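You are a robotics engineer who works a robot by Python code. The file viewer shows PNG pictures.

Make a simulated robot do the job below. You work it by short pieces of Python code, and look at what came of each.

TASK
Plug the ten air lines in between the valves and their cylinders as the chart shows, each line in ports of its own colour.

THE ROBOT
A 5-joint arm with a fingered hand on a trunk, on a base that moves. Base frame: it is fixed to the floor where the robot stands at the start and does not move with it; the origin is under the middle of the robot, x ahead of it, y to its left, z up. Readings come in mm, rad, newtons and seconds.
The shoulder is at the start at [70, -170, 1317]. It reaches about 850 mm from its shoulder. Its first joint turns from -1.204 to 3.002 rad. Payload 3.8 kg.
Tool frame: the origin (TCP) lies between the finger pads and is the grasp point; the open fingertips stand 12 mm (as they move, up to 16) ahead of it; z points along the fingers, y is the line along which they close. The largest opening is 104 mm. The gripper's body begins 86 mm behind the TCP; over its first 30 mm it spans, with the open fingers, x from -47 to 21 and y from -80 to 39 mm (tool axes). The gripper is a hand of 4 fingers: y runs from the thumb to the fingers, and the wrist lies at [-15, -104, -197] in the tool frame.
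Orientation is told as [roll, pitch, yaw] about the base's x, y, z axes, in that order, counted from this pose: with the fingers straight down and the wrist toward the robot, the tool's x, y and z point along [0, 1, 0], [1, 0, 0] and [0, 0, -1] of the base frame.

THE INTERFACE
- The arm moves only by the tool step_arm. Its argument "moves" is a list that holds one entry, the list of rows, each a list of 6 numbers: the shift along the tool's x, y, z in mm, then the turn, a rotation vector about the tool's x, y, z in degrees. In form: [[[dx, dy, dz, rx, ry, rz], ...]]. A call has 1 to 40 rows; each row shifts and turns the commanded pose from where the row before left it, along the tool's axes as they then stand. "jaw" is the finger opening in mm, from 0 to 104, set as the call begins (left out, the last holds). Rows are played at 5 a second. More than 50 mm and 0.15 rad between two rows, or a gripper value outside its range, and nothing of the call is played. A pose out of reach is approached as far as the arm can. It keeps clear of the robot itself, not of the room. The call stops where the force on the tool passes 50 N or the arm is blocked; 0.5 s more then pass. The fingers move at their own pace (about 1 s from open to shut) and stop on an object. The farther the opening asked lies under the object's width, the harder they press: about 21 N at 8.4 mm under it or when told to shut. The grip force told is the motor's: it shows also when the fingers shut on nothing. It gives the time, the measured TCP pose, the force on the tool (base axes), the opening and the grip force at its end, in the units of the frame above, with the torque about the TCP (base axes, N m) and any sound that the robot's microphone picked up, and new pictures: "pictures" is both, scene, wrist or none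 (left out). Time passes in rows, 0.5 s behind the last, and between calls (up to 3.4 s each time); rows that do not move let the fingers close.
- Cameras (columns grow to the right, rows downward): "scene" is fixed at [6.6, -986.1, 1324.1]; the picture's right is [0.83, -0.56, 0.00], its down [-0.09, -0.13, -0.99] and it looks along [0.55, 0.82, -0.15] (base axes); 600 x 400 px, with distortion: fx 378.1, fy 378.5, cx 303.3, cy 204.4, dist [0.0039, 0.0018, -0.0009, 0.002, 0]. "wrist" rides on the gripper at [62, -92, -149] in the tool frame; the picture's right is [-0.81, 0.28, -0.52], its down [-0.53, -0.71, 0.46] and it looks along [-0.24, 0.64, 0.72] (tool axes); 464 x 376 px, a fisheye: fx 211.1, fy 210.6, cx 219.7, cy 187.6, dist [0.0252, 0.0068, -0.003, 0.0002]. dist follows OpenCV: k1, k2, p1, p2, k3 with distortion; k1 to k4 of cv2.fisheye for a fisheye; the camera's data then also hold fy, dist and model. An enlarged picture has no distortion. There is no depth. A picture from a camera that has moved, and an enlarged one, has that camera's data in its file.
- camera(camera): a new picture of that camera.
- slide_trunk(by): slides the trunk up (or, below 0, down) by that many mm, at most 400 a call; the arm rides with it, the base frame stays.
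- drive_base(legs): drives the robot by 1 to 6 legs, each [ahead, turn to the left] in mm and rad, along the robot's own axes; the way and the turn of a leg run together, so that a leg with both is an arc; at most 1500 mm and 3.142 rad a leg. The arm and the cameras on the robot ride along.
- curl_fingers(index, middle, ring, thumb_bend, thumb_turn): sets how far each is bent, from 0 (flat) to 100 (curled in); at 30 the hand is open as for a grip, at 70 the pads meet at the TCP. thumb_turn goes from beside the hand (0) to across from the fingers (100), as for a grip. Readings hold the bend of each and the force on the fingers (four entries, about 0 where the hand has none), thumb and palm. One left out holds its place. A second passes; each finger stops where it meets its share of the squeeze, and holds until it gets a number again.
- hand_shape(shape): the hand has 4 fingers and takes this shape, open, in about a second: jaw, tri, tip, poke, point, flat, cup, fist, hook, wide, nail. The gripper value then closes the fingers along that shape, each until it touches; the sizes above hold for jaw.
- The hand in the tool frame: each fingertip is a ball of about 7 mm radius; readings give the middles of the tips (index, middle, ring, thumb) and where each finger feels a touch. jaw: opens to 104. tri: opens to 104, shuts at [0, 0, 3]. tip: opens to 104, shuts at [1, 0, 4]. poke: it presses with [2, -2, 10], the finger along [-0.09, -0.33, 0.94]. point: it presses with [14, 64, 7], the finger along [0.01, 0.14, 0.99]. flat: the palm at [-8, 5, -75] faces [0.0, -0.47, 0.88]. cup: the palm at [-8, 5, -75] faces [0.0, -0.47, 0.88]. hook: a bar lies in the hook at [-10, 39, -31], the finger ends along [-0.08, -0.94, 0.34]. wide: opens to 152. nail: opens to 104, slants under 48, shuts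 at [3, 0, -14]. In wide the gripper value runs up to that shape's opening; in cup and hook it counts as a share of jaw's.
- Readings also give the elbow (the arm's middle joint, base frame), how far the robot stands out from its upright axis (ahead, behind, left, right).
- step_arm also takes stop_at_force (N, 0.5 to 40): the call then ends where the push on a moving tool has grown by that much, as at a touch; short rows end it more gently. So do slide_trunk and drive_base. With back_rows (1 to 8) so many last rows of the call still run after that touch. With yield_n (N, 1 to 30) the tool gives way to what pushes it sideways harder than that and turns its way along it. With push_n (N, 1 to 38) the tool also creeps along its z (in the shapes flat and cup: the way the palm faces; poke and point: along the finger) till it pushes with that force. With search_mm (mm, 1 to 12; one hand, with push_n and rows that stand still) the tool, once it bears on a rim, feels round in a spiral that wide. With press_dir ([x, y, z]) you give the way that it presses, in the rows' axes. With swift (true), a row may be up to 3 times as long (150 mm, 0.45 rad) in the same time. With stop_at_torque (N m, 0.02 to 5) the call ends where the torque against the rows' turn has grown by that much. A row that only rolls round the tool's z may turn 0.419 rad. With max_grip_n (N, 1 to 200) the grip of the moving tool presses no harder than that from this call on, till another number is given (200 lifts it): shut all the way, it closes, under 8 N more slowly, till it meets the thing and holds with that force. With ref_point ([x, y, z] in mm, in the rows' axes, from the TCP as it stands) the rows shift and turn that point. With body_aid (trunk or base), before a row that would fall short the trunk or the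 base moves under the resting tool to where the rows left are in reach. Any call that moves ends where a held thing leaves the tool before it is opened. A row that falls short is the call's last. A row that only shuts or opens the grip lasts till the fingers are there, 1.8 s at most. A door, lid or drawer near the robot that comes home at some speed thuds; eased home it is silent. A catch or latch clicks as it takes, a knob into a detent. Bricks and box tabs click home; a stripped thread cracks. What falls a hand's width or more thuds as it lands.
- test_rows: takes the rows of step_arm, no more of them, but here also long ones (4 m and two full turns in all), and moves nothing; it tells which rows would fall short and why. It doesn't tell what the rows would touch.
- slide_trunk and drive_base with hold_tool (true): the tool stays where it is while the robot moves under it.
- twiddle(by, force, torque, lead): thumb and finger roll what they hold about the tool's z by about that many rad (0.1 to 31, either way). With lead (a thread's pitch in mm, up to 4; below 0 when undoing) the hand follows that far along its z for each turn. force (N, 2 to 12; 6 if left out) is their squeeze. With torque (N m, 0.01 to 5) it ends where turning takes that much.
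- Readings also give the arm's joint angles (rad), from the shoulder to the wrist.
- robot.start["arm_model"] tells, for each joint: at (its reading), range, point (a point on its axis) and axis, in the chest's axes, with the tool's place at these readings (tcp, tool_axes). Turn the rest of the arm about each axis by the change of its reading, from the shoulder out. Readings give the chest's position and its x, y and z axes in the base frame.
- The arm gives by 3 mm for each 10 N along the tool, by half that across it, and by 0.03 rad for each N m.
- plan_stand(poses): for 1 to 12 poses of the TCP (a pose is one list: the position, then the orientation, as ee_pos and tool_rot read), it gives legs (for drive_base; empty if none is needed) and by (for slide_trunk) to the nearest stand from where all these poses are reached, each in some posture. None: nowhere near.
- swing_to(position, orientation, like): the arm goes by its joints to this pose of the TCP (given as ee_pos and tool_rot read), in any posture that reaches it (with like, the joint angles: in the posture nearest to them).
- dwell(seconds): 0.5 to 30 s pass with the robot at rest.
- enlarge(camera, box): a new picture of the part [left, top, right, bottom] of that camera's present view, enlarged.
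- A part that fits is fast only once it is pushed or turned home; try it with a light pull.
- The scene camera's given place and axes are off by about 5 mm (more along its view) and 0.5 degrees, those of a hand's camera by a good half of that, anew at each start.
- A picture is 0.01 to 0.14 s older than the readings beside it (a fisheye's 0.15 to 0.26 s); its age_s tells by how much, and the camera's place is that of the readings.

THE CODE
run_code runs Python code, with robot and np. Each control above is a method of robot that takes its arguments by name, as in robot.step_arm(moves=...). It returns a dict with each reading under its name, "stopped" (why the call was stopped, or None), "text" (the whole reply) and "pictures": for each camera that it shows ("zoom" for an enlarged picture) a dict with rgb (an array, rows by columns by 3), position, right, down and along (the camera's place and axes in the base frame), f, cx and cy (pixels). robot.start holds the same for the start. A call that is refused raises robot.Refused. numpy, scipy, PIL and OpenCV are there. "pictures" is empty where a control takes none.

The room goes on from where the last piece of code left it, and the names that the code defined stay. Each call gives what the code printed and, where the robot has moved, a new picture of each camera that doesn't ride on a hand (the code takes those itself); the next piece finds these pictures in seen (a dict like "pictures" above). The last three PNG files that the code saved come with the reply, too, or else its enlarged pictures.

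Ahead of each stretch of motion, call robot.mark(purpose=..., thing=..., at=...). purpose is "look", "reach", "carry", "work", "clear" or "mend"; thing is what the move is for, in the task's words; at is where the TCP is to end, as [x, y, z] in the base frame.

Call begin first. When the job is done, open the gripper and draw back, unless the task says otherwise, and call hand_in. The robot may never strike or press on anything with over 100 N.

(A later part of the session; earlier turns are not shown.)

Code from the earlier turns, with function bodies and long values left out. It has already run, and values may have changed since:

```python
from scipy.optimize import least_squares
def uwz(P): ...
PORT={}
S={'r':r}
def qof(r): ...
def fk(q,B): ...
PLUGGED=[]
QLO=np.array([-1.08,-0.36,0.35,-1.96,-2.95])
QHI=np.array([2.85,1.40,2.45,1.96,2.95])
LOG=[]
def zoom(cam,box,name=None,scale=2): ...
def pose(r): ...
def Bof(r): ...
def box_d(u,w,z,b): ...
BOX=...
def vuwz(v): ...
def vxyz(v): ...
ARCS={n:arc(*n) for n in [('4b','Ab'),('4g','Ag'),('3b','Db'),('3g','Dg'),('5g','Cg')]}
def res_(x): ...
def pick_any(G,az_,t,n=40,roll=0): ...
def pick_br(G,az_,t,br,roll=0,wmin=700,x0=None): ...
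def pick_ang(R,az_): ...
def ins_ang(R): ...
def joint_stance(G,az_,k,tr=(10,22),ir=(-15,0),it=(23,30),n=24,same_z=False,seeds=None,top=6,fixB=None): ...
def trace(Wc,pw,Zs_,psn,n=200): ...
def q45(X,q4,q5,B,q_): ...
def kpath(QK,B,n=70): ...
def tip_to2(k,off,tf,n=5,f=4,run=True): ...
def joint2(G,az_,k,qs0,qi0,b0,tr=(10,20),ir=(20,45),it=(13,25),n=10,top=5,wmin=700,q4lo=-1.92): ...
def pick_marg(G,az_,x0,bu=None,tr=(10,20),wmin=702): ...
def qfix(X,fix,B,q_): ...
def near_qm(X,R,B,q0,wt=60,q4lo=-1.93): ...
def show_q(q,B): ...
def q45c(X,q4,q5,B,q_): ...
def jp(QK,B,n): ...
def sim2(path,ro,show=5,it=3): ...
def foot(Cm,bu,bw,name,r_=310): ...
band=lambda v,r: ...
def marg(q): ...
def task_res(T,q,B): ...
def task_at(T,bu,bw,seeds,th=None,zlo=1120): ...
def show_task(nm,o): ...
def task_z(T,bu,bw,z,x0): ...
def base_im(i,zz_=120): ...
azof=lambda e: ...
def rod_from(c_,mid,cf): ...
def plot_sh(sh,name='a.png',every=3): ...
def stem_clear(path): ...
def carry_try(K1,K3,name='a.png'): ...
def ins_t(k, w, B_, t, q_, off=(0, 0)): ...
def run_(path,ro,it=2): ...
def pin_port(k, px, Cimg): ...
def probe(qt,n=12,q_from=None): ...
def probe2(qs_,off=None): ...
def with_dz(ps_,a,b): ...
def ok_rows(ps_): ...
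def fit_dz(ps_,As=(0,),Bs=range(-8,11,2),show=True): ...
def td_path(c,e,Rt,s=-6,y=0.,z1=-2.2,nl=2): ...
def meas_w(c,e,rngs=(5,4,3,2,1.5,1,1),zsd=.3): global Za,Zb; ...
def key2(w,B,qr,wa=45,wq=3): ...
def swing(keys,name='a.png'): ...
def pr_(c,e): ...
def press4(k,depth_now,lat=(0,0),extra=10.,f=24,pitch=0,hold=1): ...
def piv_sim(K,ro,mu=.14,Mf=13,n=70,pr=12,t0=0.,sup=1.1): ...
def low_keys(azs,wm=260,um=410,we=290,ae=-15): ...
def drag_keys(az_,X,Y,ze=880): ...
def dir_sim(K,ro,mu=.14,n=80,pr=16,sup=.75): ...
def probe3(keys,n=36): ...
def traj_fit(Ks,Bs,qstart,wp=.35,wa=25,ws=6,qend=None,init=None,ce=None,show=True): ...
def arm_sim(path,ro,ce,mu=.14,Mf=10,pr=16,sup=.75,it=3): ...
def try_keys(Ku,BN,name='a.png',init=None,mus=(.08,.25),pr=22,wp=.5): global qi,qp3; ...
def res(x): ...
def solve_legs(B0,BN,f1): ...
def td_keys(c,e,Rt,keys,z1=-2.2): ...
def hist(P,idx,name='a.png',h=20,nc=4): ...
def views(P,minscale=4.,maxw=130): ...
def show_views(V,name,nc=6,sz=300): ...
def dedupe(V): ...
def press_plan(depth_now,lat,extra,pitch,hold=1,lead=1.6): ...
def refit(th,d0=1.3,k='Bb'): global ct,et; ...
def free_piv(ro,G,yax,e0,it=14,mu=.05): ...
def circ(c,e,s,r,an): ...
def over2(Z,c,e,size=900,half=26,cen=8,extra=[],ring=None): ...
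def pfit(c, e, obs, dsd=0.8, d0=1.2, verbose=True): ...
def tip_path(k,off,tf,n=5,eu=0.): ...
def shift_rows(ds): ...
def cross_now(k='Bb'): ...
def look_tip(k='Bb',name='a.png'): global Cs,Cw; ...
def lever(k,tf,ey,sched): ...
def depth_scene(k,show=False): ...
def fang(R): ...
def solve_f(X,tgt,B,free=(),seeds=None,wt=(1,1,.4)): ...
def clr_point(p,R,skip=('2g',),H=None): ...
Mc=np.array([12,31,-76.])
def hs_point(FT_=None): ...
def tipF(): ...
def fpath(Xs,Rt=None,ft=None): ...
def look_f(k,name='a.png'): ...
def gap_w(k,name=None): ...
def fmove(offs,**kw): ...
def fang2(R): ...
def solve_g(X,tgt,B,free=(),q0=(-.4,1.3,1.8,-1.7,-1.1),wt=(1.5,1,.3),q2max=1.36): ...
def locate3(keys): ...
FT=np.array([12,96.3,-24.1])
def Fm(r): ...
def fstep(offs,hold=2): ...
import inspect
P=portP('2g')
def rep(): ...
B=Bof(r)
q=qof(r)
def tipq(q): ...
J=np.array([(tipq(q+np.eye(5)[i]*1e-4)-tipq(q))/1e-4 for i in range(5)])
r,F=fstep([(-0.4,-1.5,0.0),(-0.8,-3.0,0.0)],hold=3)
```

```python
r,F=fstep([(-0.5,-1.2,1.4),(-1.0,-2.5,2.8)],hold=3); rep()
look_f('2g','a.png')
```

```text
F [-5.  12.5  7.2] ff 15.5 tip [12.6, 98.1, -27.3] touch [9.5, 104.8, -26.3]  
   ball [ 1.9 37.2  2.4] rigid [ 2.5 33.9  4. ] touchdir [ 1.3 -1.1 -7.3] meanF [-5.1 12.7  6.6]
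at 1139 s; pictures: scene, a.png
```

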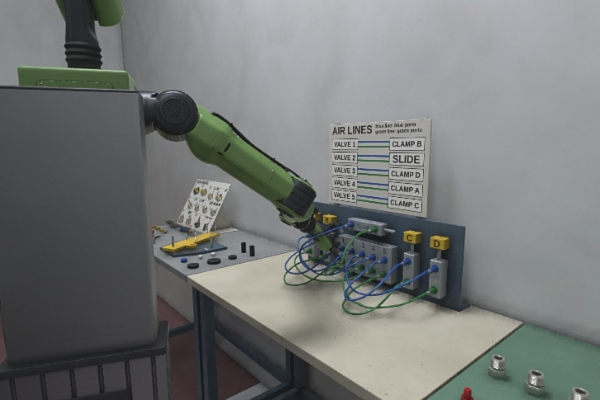

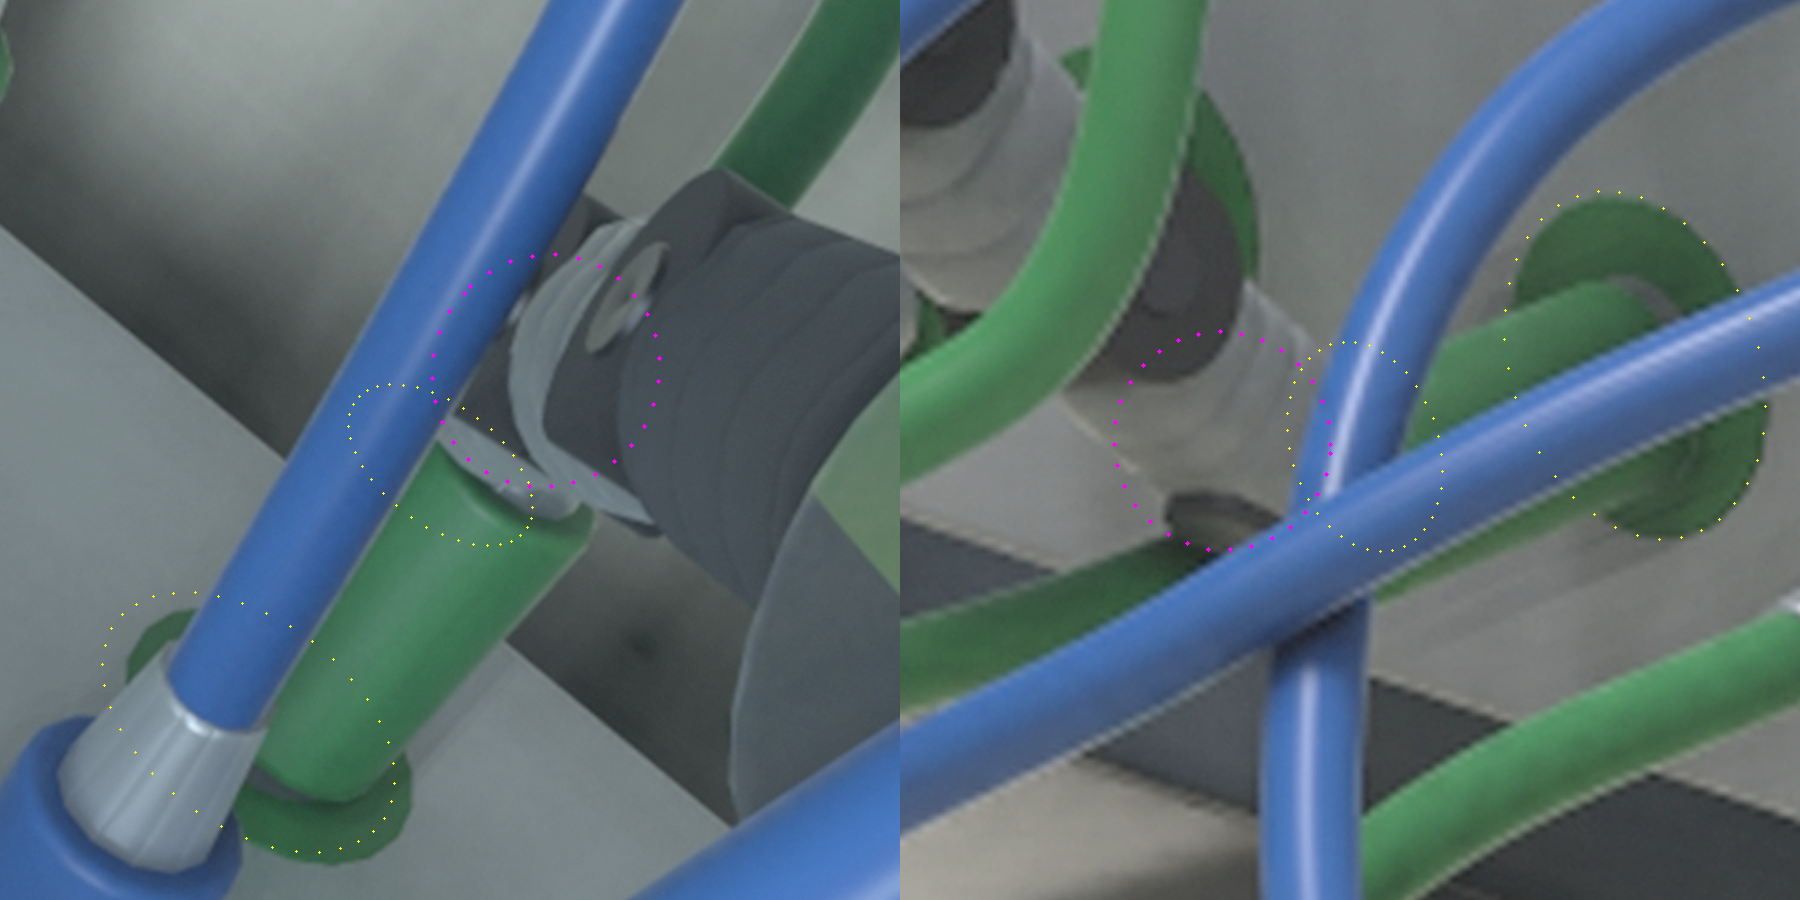

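```python
r,F=fstep([(-1.3,-1.7,1.2),(-2.6,-3.4,2.4)],hold=3); rep()
look_f('2g','a.png')
```

```text
F [-3.6 13.6  8.1] ff 15.8 tip [11.7, 100.1, -29.4] touch [9.6, 106.1, -29.2]  
   ball [ 2.7 37.4  2.6] rigid [ 2.7 32.1  6.4] touchdir [ 0.6 -0.3 -6.3] meanF [-3.7 13.   8.6]
at 1140 s; pictures: scene, a.png
```

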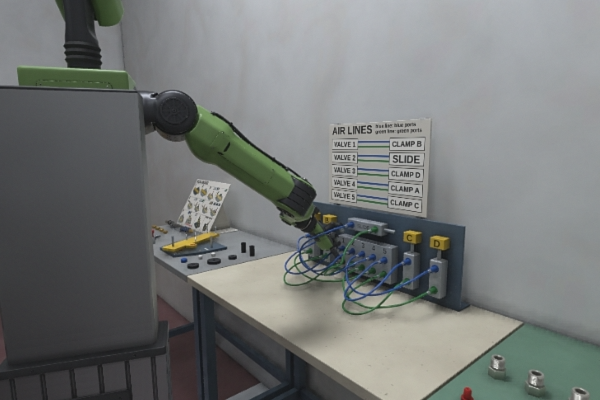

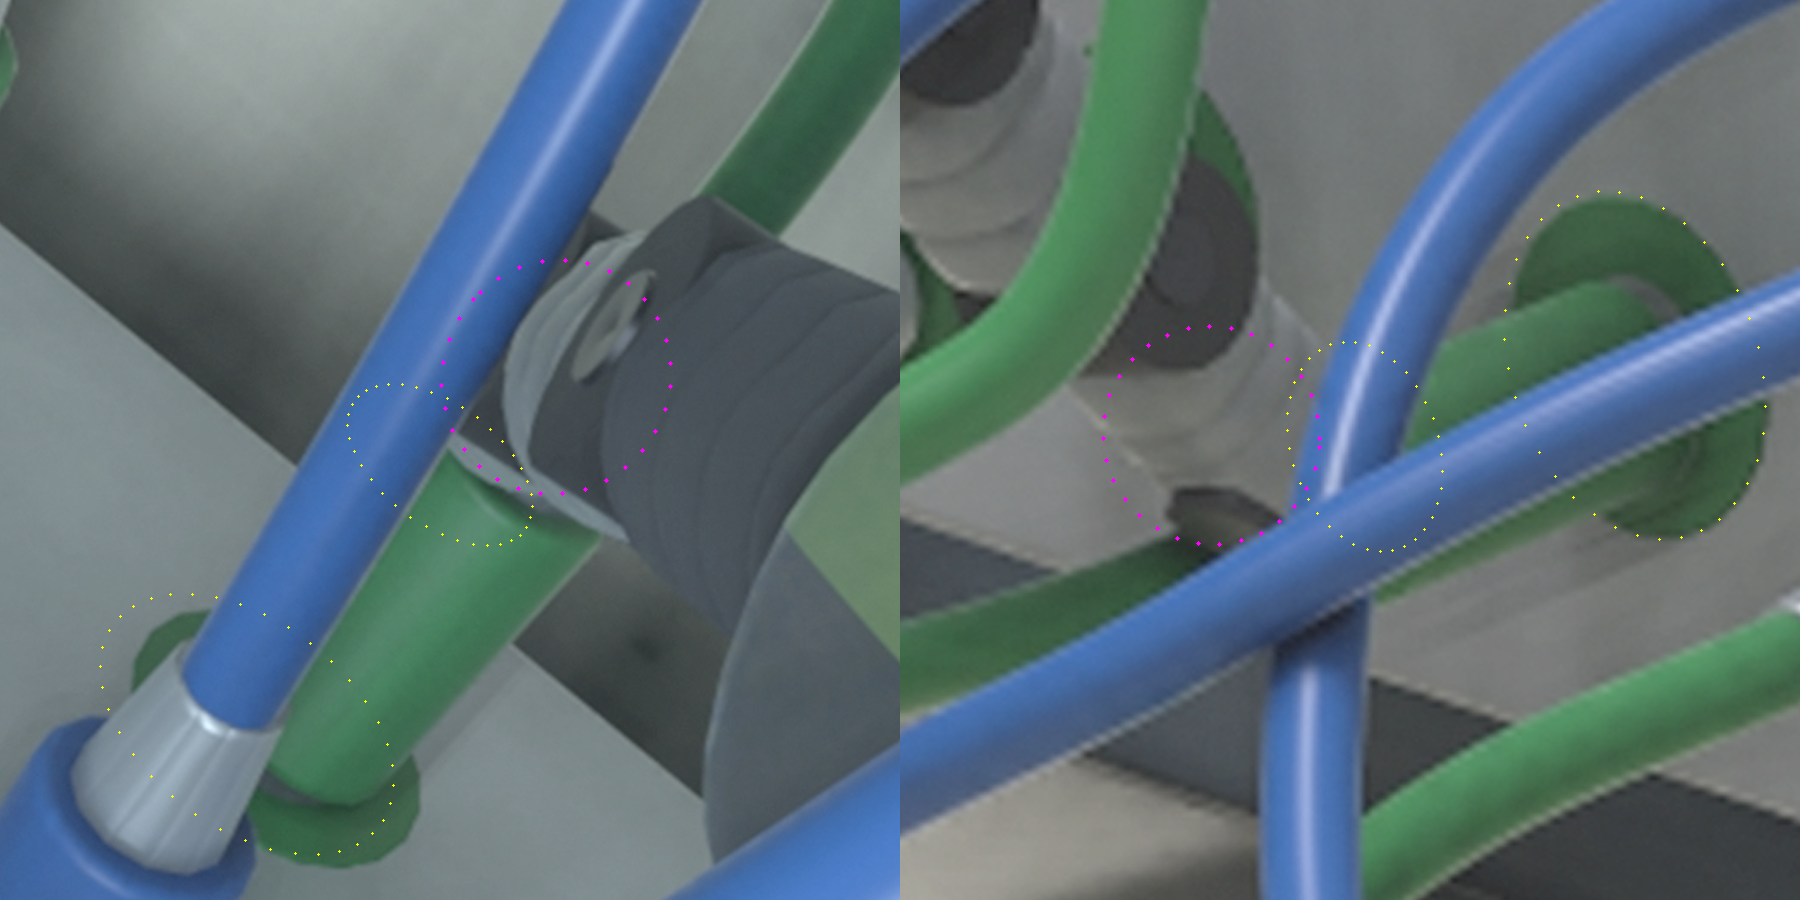

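```python
r,F=fstep([(-1.3,-1.8,2.0),(-2.6,-3.6,4.0)],hold=3); rep()
look_f('2g','a.png')
```

```text
F [ 1.2 11.5  4.7] ff 12.6 tip [13.1, 103.1, -33.7] touch [10.8, 109.6, -34.1]  
   ball [ 0.  37.1  4.4] rigid [ 1.6 27.3 11. ] touchdir [ 0.8  0.2 -6.9] meanF [-1.1 12.2  6. ]
at 1141 s; pictures: scene, a.png
```

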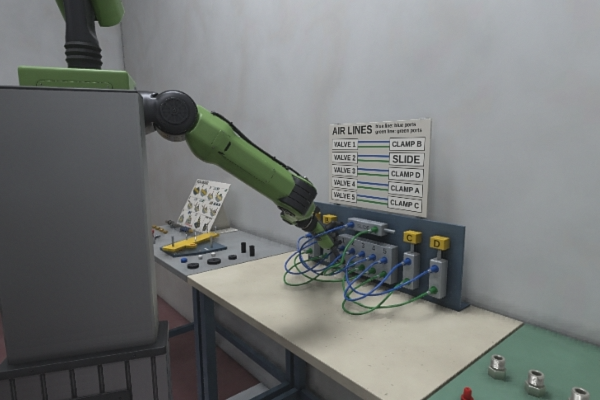

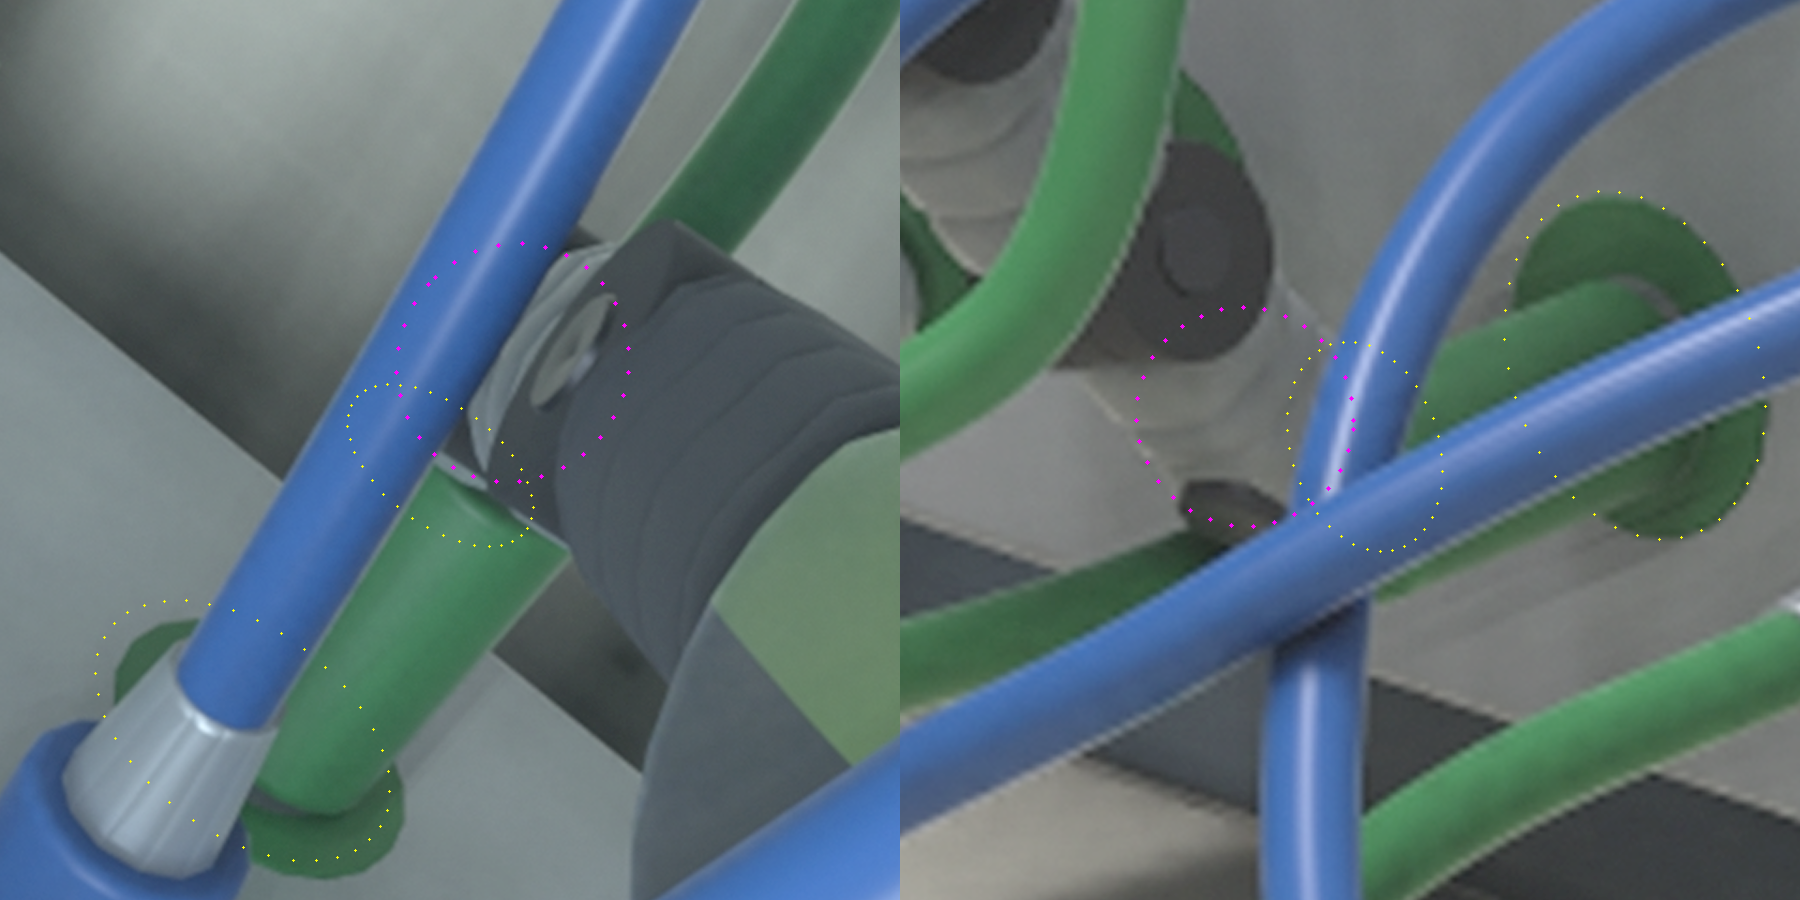

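```python
p,R=pose(S['r']); print(uwz(p),S['r']['finger forces'],S['r']['fingertips'])
for d in [(0,0,0),(0,-4,1.5),(0,-8,3),(0,-12,3)]:
    print(d,clr_point(p+vxyz(d),R))
print(BOX)
zoom('scene',[305,215,365,275],'b.png');
```

```text
[  78.63    1.   1008.71] [12.6, 0.1, 0.1, 0.1, 0.1, 0.0] [[13.1, 103.1, -33.7], [-9.8, -6.5, -57.0], [-24.7, -8.7, -62.2], [1.8, -16.3, -14.7]]
(0, 0, 0) {'wall': (10, 8), '2b': (6, 3), '2gSg': (1, 0, 24), '2bSb': (1, 4, 52)}
(0, -4, 1.5) {'wall': (7, 8), '2b': (3, 3), '2gSg': (2, 0, 24), '2bSb': (1, 4, 46)}
(0, -8, 3) {'wall': (4, 8), '2b': (1, 3), '2gSg': (4, 0, 18), '2bSb': (1, 4, 46)}
(0, -12, 3) {'wall': (2, 8), '2b': (0, 4), '2gSg': (4, 0, 13), '2bSb': (0, 4, 41)}
[(-120, 120, 882, 1004, 0), (-72, 72, 1026, 1068, 0), (-125, -70, 1041, 1054, -12), (-330, 330, 800, 1420, -37), (250, 290, 885, 995, 0), (160, 200, 885, 995, 0), (-200, -160, 885, 995, 0), (-290, -250, 885, 995, 0), (245, 295, 1025, 1062, 0), (155, 205, 1025, 1062, 0), (-205, -155, 1025, 1062, 0), (-295, -245, 1025, 1062, 0), (263, 277, 990, 1030, -12), (173, 187, 990, 1030, -12), (-187, -173, 990, 1030, -12), (-277, -263, 990, 1030, -12)]
at 1141 s; pictures: b.png
```

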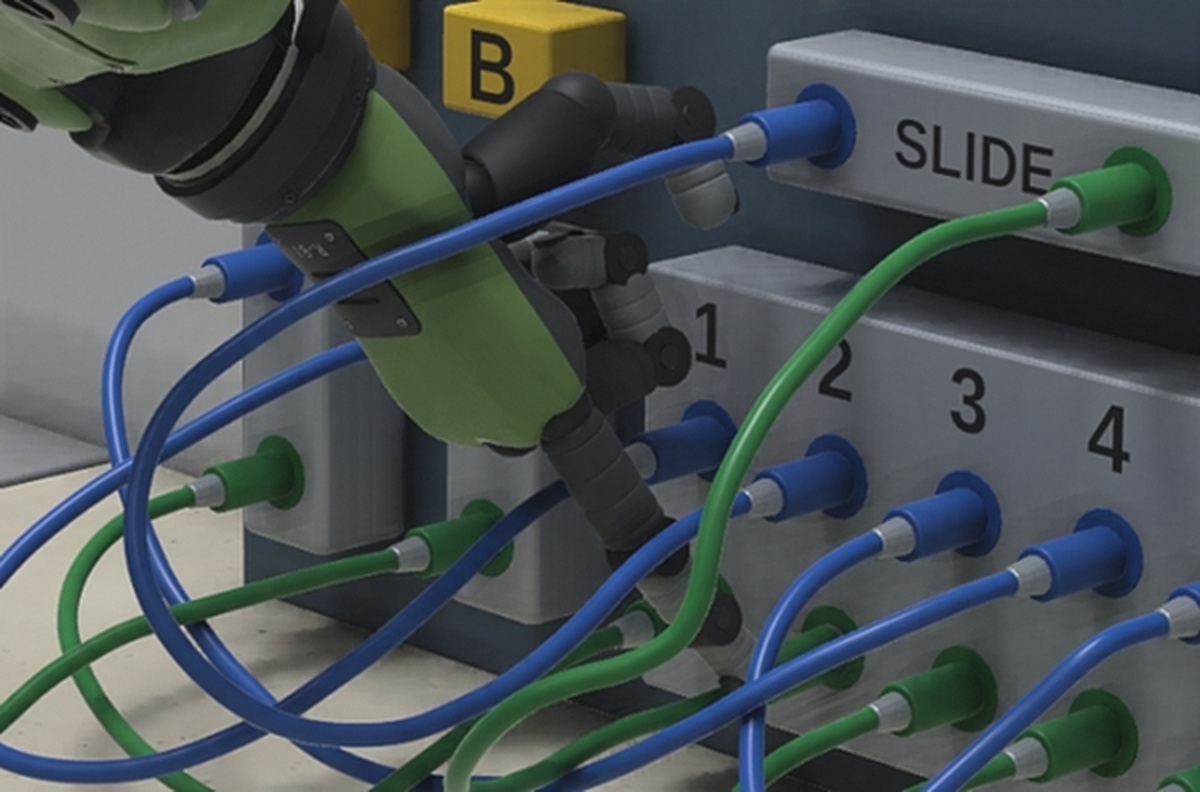

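```python
r,F=fstep([(0.2,-2.2,0.7),(0.4,-4.4,1.4)],hold=3); rep(); print(r['finger forces'])
look_f('2g','a.png')
```

```text
F [-1.3 12.7  9.7] ff 13.9 tip [14.1, 104.8, -36.8] touch [9.7, 110.4, -36.6]  
   ball [-0.6 34.7  2.8] rigid [ 2.1 21.7 10.7] touchdir [ 2.9 -0.6 -6.5] meanF [-1.7 12.6 10.4]
[13.9, 0.0, 0.0, 0.0, 0.1, 0.0]
at 1142 s; pictures: scene, a.png
```

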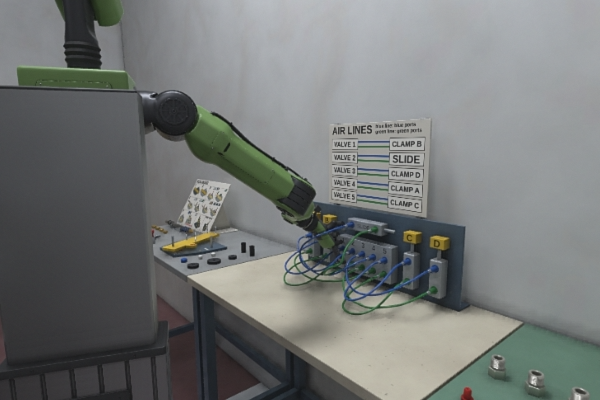

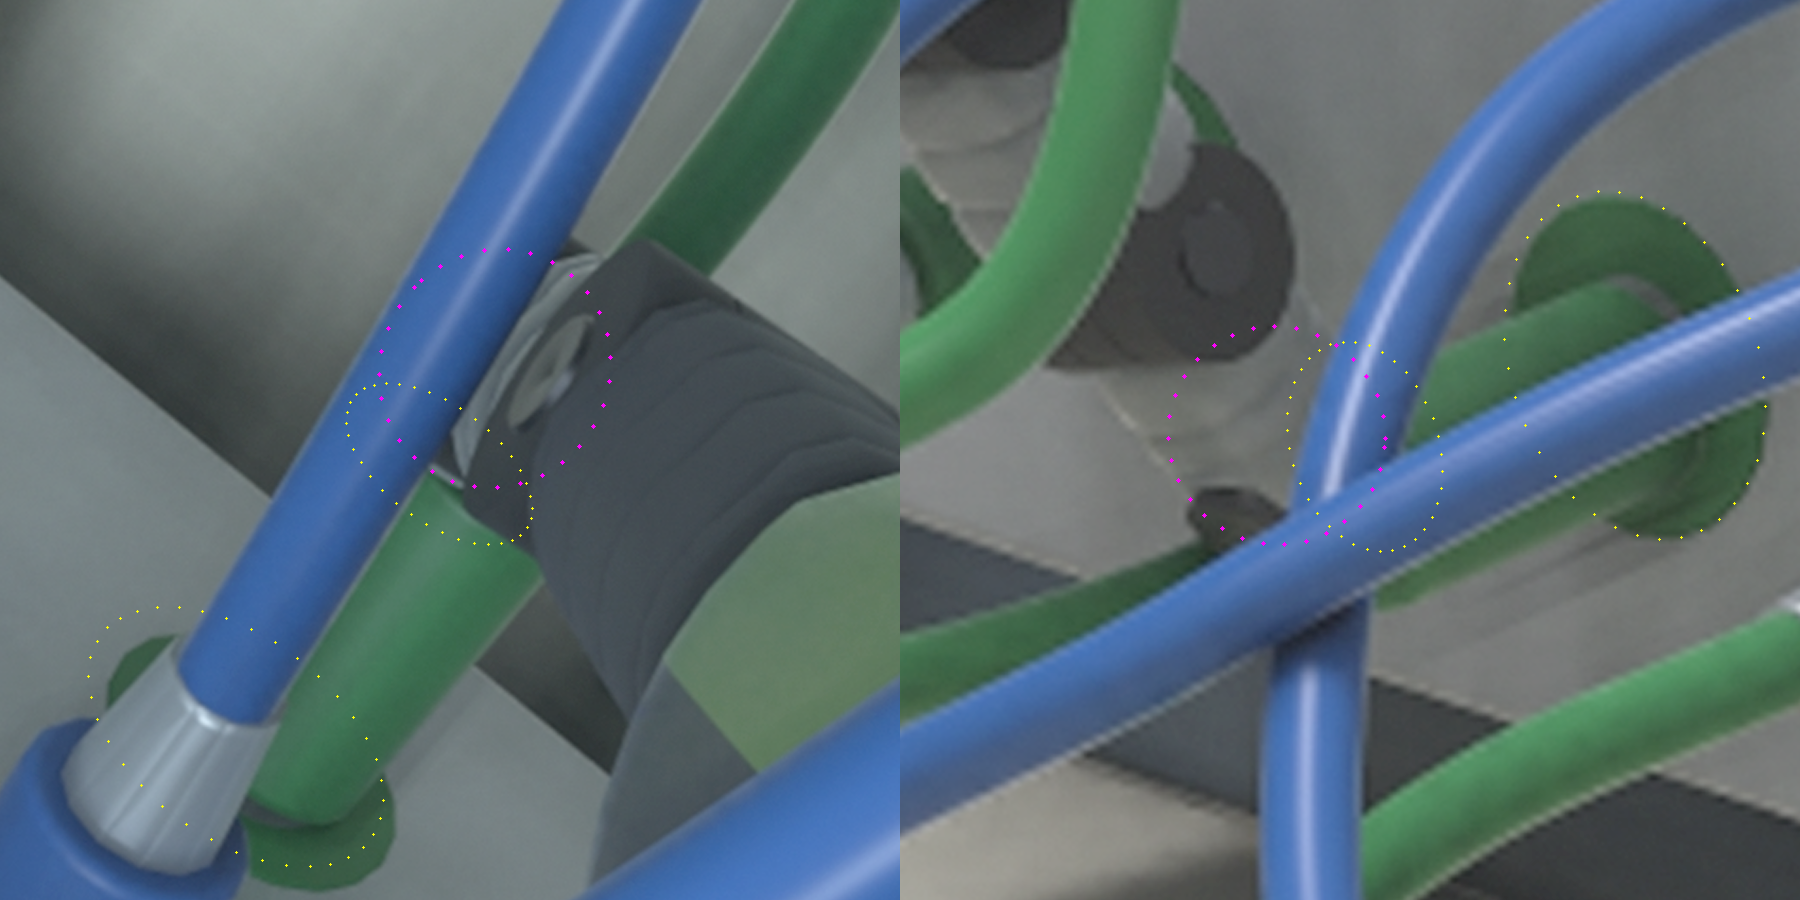

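```python
r,F=fstep([(0.3,0,1.3),(0.6,0,2.6)],hold=3); rep(); print(r['finger forces'])
look_f('2g','a.png')
```

```text
F [-1.1 10.6  4.6] ff 11.0 tip [12.9, 105.7, -40.0] touch [10.1, 112.5, -39.7]  
   ball [ 1.1 35.9  3.8] rigid [ 2.3 20.  13.2] touchdir [ 1.2 -0.6 -7.2] meanF [-1.5 10.1  4.8]
[11.0, 0.0, 0.0, 0.0, 0.0, 0.0]
at 1144 s; pictures: scene, a.png
```

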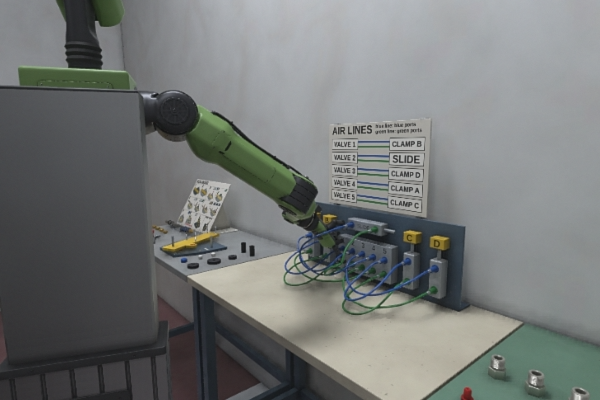

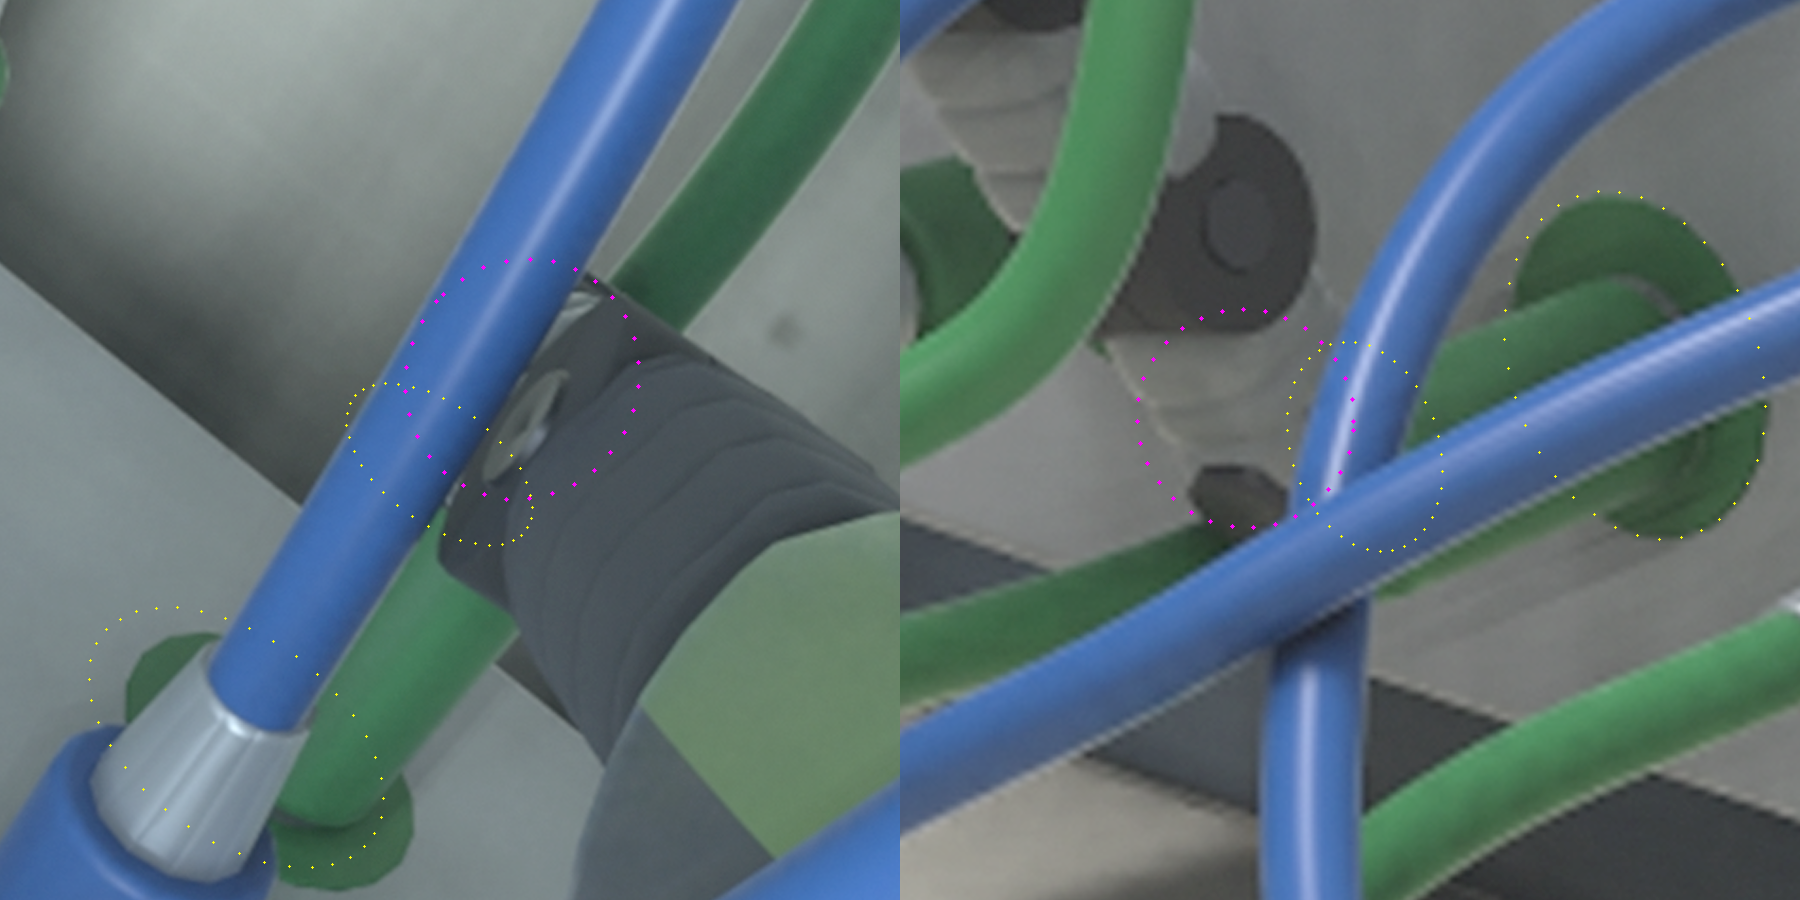

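```python
r,F=fstep([(0.3,0.3,1.1),(0.6,0.6,2.2)],hold=3); rep(); print(r['finger forces'])
look_f('2g','a.png')
```

```text
F [-0.5  8.5  1.9] ff 7.7 tip [14.0, 107.0, -40.5] touch [9.8, 113.4, -41.9]  
   ball [-0.9 33.2  7.5] rigid [ 1.6 16.8 18.1] touchdir [ 2.8  0.8 -7.2] meanF [-1.   8.7  1.3]
[7.7, 0.0, 0.1, 0.0, 0.0, 0.1]
at 1145 s; pictures: scene, a.png
```

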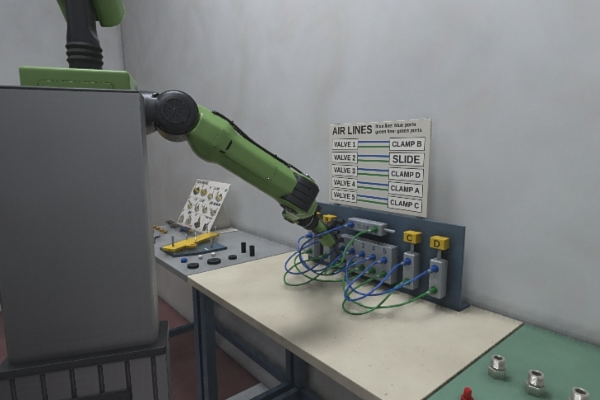

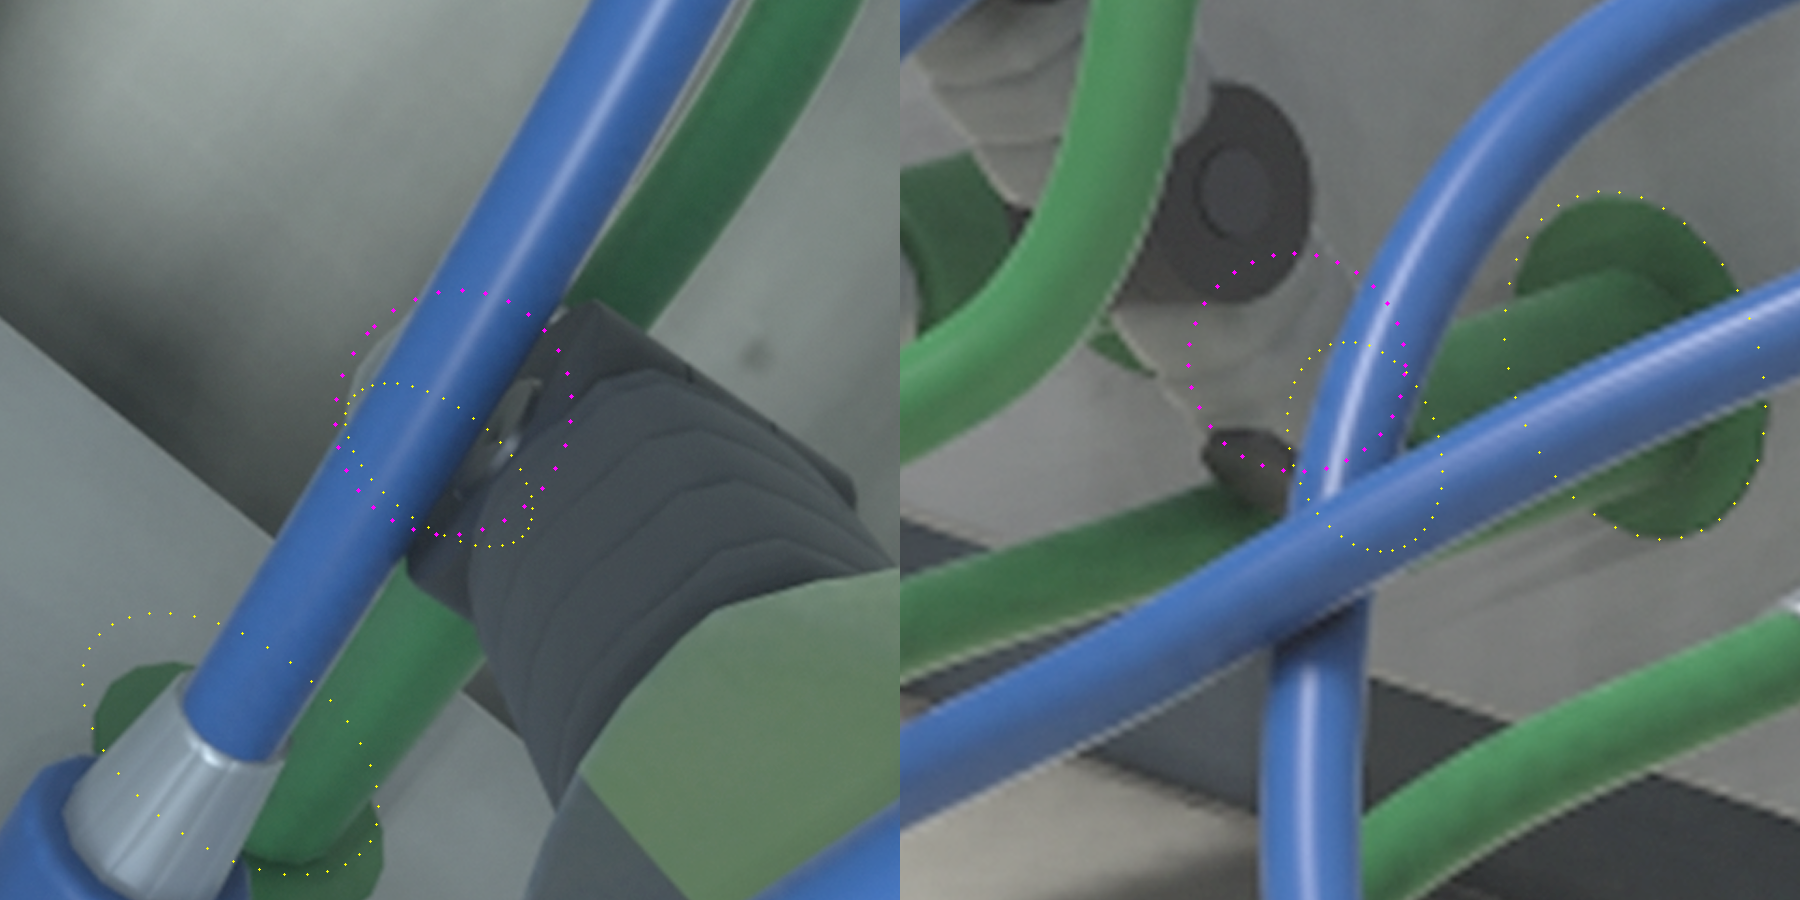

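```python
for i,r in enumerate(LOG):
    h=r.get('heard')
    ex=[l for l in r['text'].split('\n') if any(s in l for s in ('heard','click','snap','sank','sink','thud'))]
    if h or ex: print(i,round(r['clock'],1),h,[e[:230] for e in ex],np.round(Fm(r),1))
```

```text
9 26.1 snap ['heard: snap'] [ 4.  12.5  2.4]
37 90.0 snap ['heard: snap'] [ 2.3 15.5  0.5]
80 161.9 snap ['heard: snap'] [ 1.1 16.7 -0.3]
90 186.4 snap ['heard: snap'] [ 2.5 15.6  0.6]
110 234.8 snap ['heard: snap'] [-1.8 17.5 -0.7]
129 275.2 snap ['heard: snap'] [-1.5 19.8  0.8]
144 307.8 snap ['heard: snap'] [-5.8 12.6 -0.6]
156 339.3 snap ['heard: snap'] [-0.9 16.2  2.2]
168 389.0 snap ['heard: snap'] [-1.  15.3  2.8]
178 412.7 snap ['heard: snap'] [-0.7 18.2 -2.1]
192 448.5 snap ['heard: snap'] [-1.8 13.3 -1.3]
211 495.7 snap ['heard: snap'] [-1.1 15.9 -1.7]
279 680.5 snap ['heard: snap'] [-6.3 16.   2.5]
317 824.2 snap ['heard: snap'] [ 0.1 16.3  1.7]
327 855.8 snap ['heard: snap'] [ 0.2 10.4 -0.1]
343 905.6 snap ['heard: snap'] [-0.4 17.6  1.5]
359 949.7 snap ['heard: snap'] [-0.2 15.8 -0.8]
373 985.3 snap ['heard: snap'] [ 3.  18.7  0.1]
387 1050.5 snap ['heard: snap'] [-0.1 16.9  0.1]
403 1091.6 snap ['heard: snap'] [-0.3 19.5  0.3]
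at 1145 s; pictures: none, as the robot has not moved
```

```python
idx=[i for i,r in enumerate(LOG) if r.get('heard')=='snap']
def near_port(r):
    p,R=pose(r); t=np.array(r['fingertips']); x=uwz(p+R@((t[0]+t[3])/2)); k=min(PORT,key=lambda k:np.hypot(x[0]-PORT[k][0],x[2]-PORT[k][1])); return k,x
for i in idx:
    k,x0=near_port(LOG[i]); s=k+' '
    for j in range(i-3,i+3):
        r=LOG[j]; x=near_port(r)[1]; s+=(' *' if j==i else ' ')+'[w%.1f F%.1f%s]'%(x[1]-x0[1],Fm(r)[1],' S' if r['stopped'] else '')
    print(s)
print(LOG[idx[12]]['text'][-400:])
```

```text
Dg  [w23.3 F-0.4] [w15.2 F-0.1] [w5.8 F4.1 S] *[w0.0 F12.5] [w0.7 F2.0] [w3.9 F0.9]
Cg  [w19.1 F0.0] [w26.0 F-0.6] [w13.5 F-0.4 S] *[w0.0 F15.5] [w1.0 F2.3] [w2.1 F-2.1]
5g  [w16.4 F-0.2] [w16.4 F0.0] [w4.6 F16.8] *[w0.0 F16.7] [w0.5 F-8.2] [w100.6 F-0.5]
4g  [w29.3 F0.1] [w14.7 F1.0 S] [w13.2 F-0.7] *[w0.0 F15.6] [w1.4 F2.1] [w2.2 F-8.8]
Ag  [w29.1 F-0.6] [w24.3 F-0.9] [w13.1 F-0.2 S] *[w0.0 F17.5] [w-0.3 F-7.2] [w239.1 F-0.6]
3g  [w8.7 F1.1] [w16.2 F0.3] [w12.6 F6.3] *[w0.0 F19.8] [w2.4 F-9.0] [w276.7 F-0.2]
3b  [w16.4 F2.4 S] [w5.9 F18.1] [w5.8 F20.0] *[w0.0 F12.6] [w-0.3 F-3.2] [w38.5 F0.1]
Db  [w28.9 F-0.6] [w13.5 F-1.0 S] [w5.0 F15.7] *[w0.0 F16.2] [w3.9 F-6.7] [w43.4 F0.7]
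4b  [w24.9 F0.5] [w18.6 F2.5 S] [w15.0 F0.9 S] *[w0.0 F15.3] [w-0.0 F-8.5] [w31.8 F-0.4]
Ab  [w165.3 F-0.1] [w24.9 F0.1] [w10.6 F1.4 S] *[w0.0 F18.2] [w-1.0 F-7.5] [w27.2 F0.1]
Cb  [w22.1 F1.1] [w24.6 F0.3] [w10.1 F-1.3 S] *[w0.0 F13.3] [w1.0 F-7.7] [w29.1 F-0.5]
5b  [w176.3 F1.4] [w28.9 F0.6] [w12.7 F1.7 S] *[w0.0 F15.9] [w0.1 F-4.5] [w85.8 F0.7]
2g  [w13.2 F-1.2 S] [w6.9 F19.7] [w4.1 F19.1] *[w0.0 F16.0] [w1.1 F-6.6] [w68.4 F-0.2]
Sg  [w195.2 F0.0] [w30.4 F0.0] [w12.3 F1.4 S] *[w0.0 F16.3] [w0.1 F-5.8] [w295.4 F-0.7]
1g  [w41.4 F0.4] [w30.1 F-0.0] [w14.4 F-0.4 S] *[w0.0 F10.4] [w2.7 F-8.0] [w28.8 F-0.0]
Bg  [w14.2 F1.4 S] [w6.7 F19.4] [w3.6 F20.9] *[w0.0 F17.6] [w0.2 F15.7] [w-0.7 F-3.6]
2b  [w17.7 F2.4 S] [w5.2 F14.0] [w4.6 F17.0] *[w0.0 F15.8] [w1.1 F-8.7] [w45.3 F-0.1]
Sb  [w40.4 F-0.1] [w27.4 F0.1] [w13.9 F3.8] *[w0.0 F18.7] [w0.6 F-7.0] [w115.2 F-0.5]
1b  [w35.3 F-0.1] [w24.8 F1.1] [w12.6 F-0.8 S] *[w0.0 F16.9] [w-0.7 F-7.6] [w63.5 F0.1]
Bb  [w14.9 F0.2] [w16.2 F5.3] [w13.5 F2.6] *[w0.0 F19.5] [w0.2 F-7.7] [w36.2 F0.2]
-0.119, 0.967, 0.0, 0.628, 0.0, -1.293, 2.531]
elbow: [508.2, 65.4, 1151.4]
joints allow a turn about the tool's z of: [0.175, 0.0]
trunk travel left (down, up): [-803.0, 137.0]
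robot x, y, heading: [59.8, 111.0, 1.301]
stands out: [272.0, 272.0, 309.0, 824.0]
chest position: [52.9, 109.7, 1348.1]
chest axes: [[0.2659, 0.964, 0.0021], [-0.964, 0.2659, -0.0027], [-0.0032, -0.0013, 1.0]]
heard: snap
at 1145 s; pictures: none, as the robot has not moved
```

```python
print(Mc,FT,Bof(S['r']),qof(S['r']))
```

```text
[ 12.  31. -76.] [ 12.   96.3 -24.1] [  75.05 -116.09    1.28 1386.21] [-0.18  0.99  1.4  -1.19 -1.76]
at 1145 s; pictures: none, as the robot has not moved
```

```python
def ft_at(a): return Mc+83.7*np.array([0,np.cos(np.radians(a)),np.sin(np.radians(a))])
def clr_all(p,R,H):
    C=np.array([uwz(x) for x in p+H[:,:3]@R.T]); u,w,z=C.T; rad=H[:,3]; out={'wall':np.min([box_d(u,w,z,b) for b in BOX],0)-rad}
    for k in PLUGGED:
        if k=='2g': continue
        uu,zz=PORT[k]; out[k]=np.minimum(np.sqrt((u-uu)**2+(z-zz)**2+np.maximum(w-26,0)**2)-7,np.sqrt((u-uu)**2+(z-zz)**2+np.maximum(w-37,0)**2)-4)-rad
    for n,x in ARCS.items():
        if n[0]=='2g': continue
        xa=np.concatenate([x[:-1]+(x[1:]-x[:-1])*f for f in (0,.33,.67)]); out[n[0]+n[1]]=(np.linalg.norm(C[:,None]-xa[None],axis=2)-H[:,3:4]-3).min(1)
    return out
def fdir(R,T):
    f=vuwz(R@(T-Mc)); f/=np.linalg.norm(f); return np.degrees([np.arcsin(-f[2]),np.arctan2(-f[0],-f[1])])
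X=P+vxyz([0,35,5]); B0=Bof(S['r']); Th=ft_at(13); Hh=hs_point(Th)
def opt(zt,el,q0,T=Th,H=Hh):
    B=B0.copy(); B[3]=zt
    def res(q):
        p,R=fk(q,B); c=clr_all(p,R,H); a=fdir(R,T); lat=vuwz(R[:,0])[1]
        pen=[np.maximum(0,(14 if len(k)<=2 or k=='wall' else 7)-v.min())*(1 if len(k)<=2 or k=='wall' else .7) for k,v in c.items()]
        return np.r_[(p+R@T-X)*3,(a[0]-el)*.5,lat*15,pen]
    lo=QLO+.06; lo[3]=-1.88; hi=QHI-.04; hi[1]=1.47
    s=least_squares(res,np.clip(q0,lo+1e-3,hi-1e-3),bounds=(lo,hi),x_scale=.01,max_nfev=40); p,R=fk(s.x,B); c=clr_all(p,R,H)
    print(zt,el,'cost %.0f'%s.cost,np.round(s.x,2),'dir',np.round(fdir(R,T)),'x',np.round(vuwz(R[:,0]),2),'y',np.round(vuwz(R[:,1]),2),{k:(int(v.min()),int(v.argmin())) for k,v in c.items() if v.min()<12}); return s.x
q=qof(S['r']); SOL={}
for zt in (1386,1340,1300,1260,1220,1180):
    for el in (60,50):
        q=opt(zt,el,q); SOL[zt,el]=q
print(QLO,QHI)
```

```text
1386 60 cost 22 [-0.2   0.96  1.4  -1.01 -2.35] dir [57. 55.] x [-0.76 -0.36  0.54] y [-0.54 -0.11 -0.83] {'2b': (10, 4), '2bSb': (8, 4), '1bBb': (9, 5)}
1386 50 cost 23 [-0.18  0.95  1.39 -1.01 -2.43] dir [55. 57.] x [-0.72 -0.39  0.58] y [-0.58 -0.12 -0.81] {'2b': (11, 3), '2bSb': (10, 4), '1bBb': (7, 6)}
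1340 60 cost 13 [-0.24  1.05  1.52 -1.15 -2.22] dir [55. 53.] x [-0.79 -0.26  0.55] y [-0.54 -0.13 -0.83] {'2b': (11, 3), '2bSb': (9, 4), '1bBb': (8, 5)}
1340 50 cost 13 [-0.22  1.04  1.51 -1.16 -2.28] dir [54. 55.] x [-0.77 -0.28  0.57] y [-0.56 -0.13 -0.82] {'2bSb': (10, 4), '1bBb': (6, 6)}
1300 60 cost 7 [-0.26  1.14  1.6  -1.31 -2.02] dir [56. 50.] x [-0.87 -0.09  0.49] y [-0.48 -0.14 -0.87] {'2b': (11, 4), '2bSb': (8, 4), '1bBb': (9, 5)}
1300 50 cost 5 [-0.24  1.12  1.6  -1.29 -2.16] dir [53. 53.] x [-0.8  -0.18  0.57] y [-0.55 -0.15 -0.82] {'2bSb': (10, 4), '1bBb': (6, 6)}
1260 60 cost 6 [-0.17  1.16  1.62 -1.47 -2.01] dir [54. 53.] x [-0.87  0.05  0.48] y [-0.48 -0.13 -0.87] {'2bSb': (10, 4), '1bBb': (7, 5)}
1260 50 cost 1 [-0.32  1.24  1.7  -1.4  -1.97] dir [51. 48.] x [-0.84 -0.06  0.53] y [-0.51 -0.2  -0.83] {'2bSb': (10, 4), '1bBb': (6, 6)}
1220 60 cost 10 [-0.12  1.21  1.65 -1.59 -1.97] dir [53. 53.] x [-0.88  0.16  0.46] y [-0.48 -0.14 -0.87] {'2bSb': (10, 4), '1bBb': (6, 6)}
1220 50 cost 1 [-0.39  1.36  1.78 -1.52 -1.74] dir [49. 42.] x [-0.88  0.07  0.47] y [-0.47 -0.28 -0.83] {'2bSb': (9, 4), '1bBb': (6, 6)}
1180 60 cost 16 [-0.06  1.24  1.67 -1.71 -1.95] dir [52. 53.] x [-0.87  0.27  0.42] y [-0.47 -0.15 -0.87] {'2bSb': (11, 4), '1bBb': (6, 6)}
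1180 50 cost 6 [-0.2   1.32  1.75 -1.67 -1.86] dir [49. 48.] x [-0.87  0.21  0.44] y [-0.49 -0.24 -0.84] {'2bSb': (11, 4), '1bBb': (4, 6)}
[-1.08 -0.36  0.35 -1.96 -2.95] [2.85 1.4  2.45 1.96 2.95]
at 1145 s; pictures: none, as the robot has not moved
```

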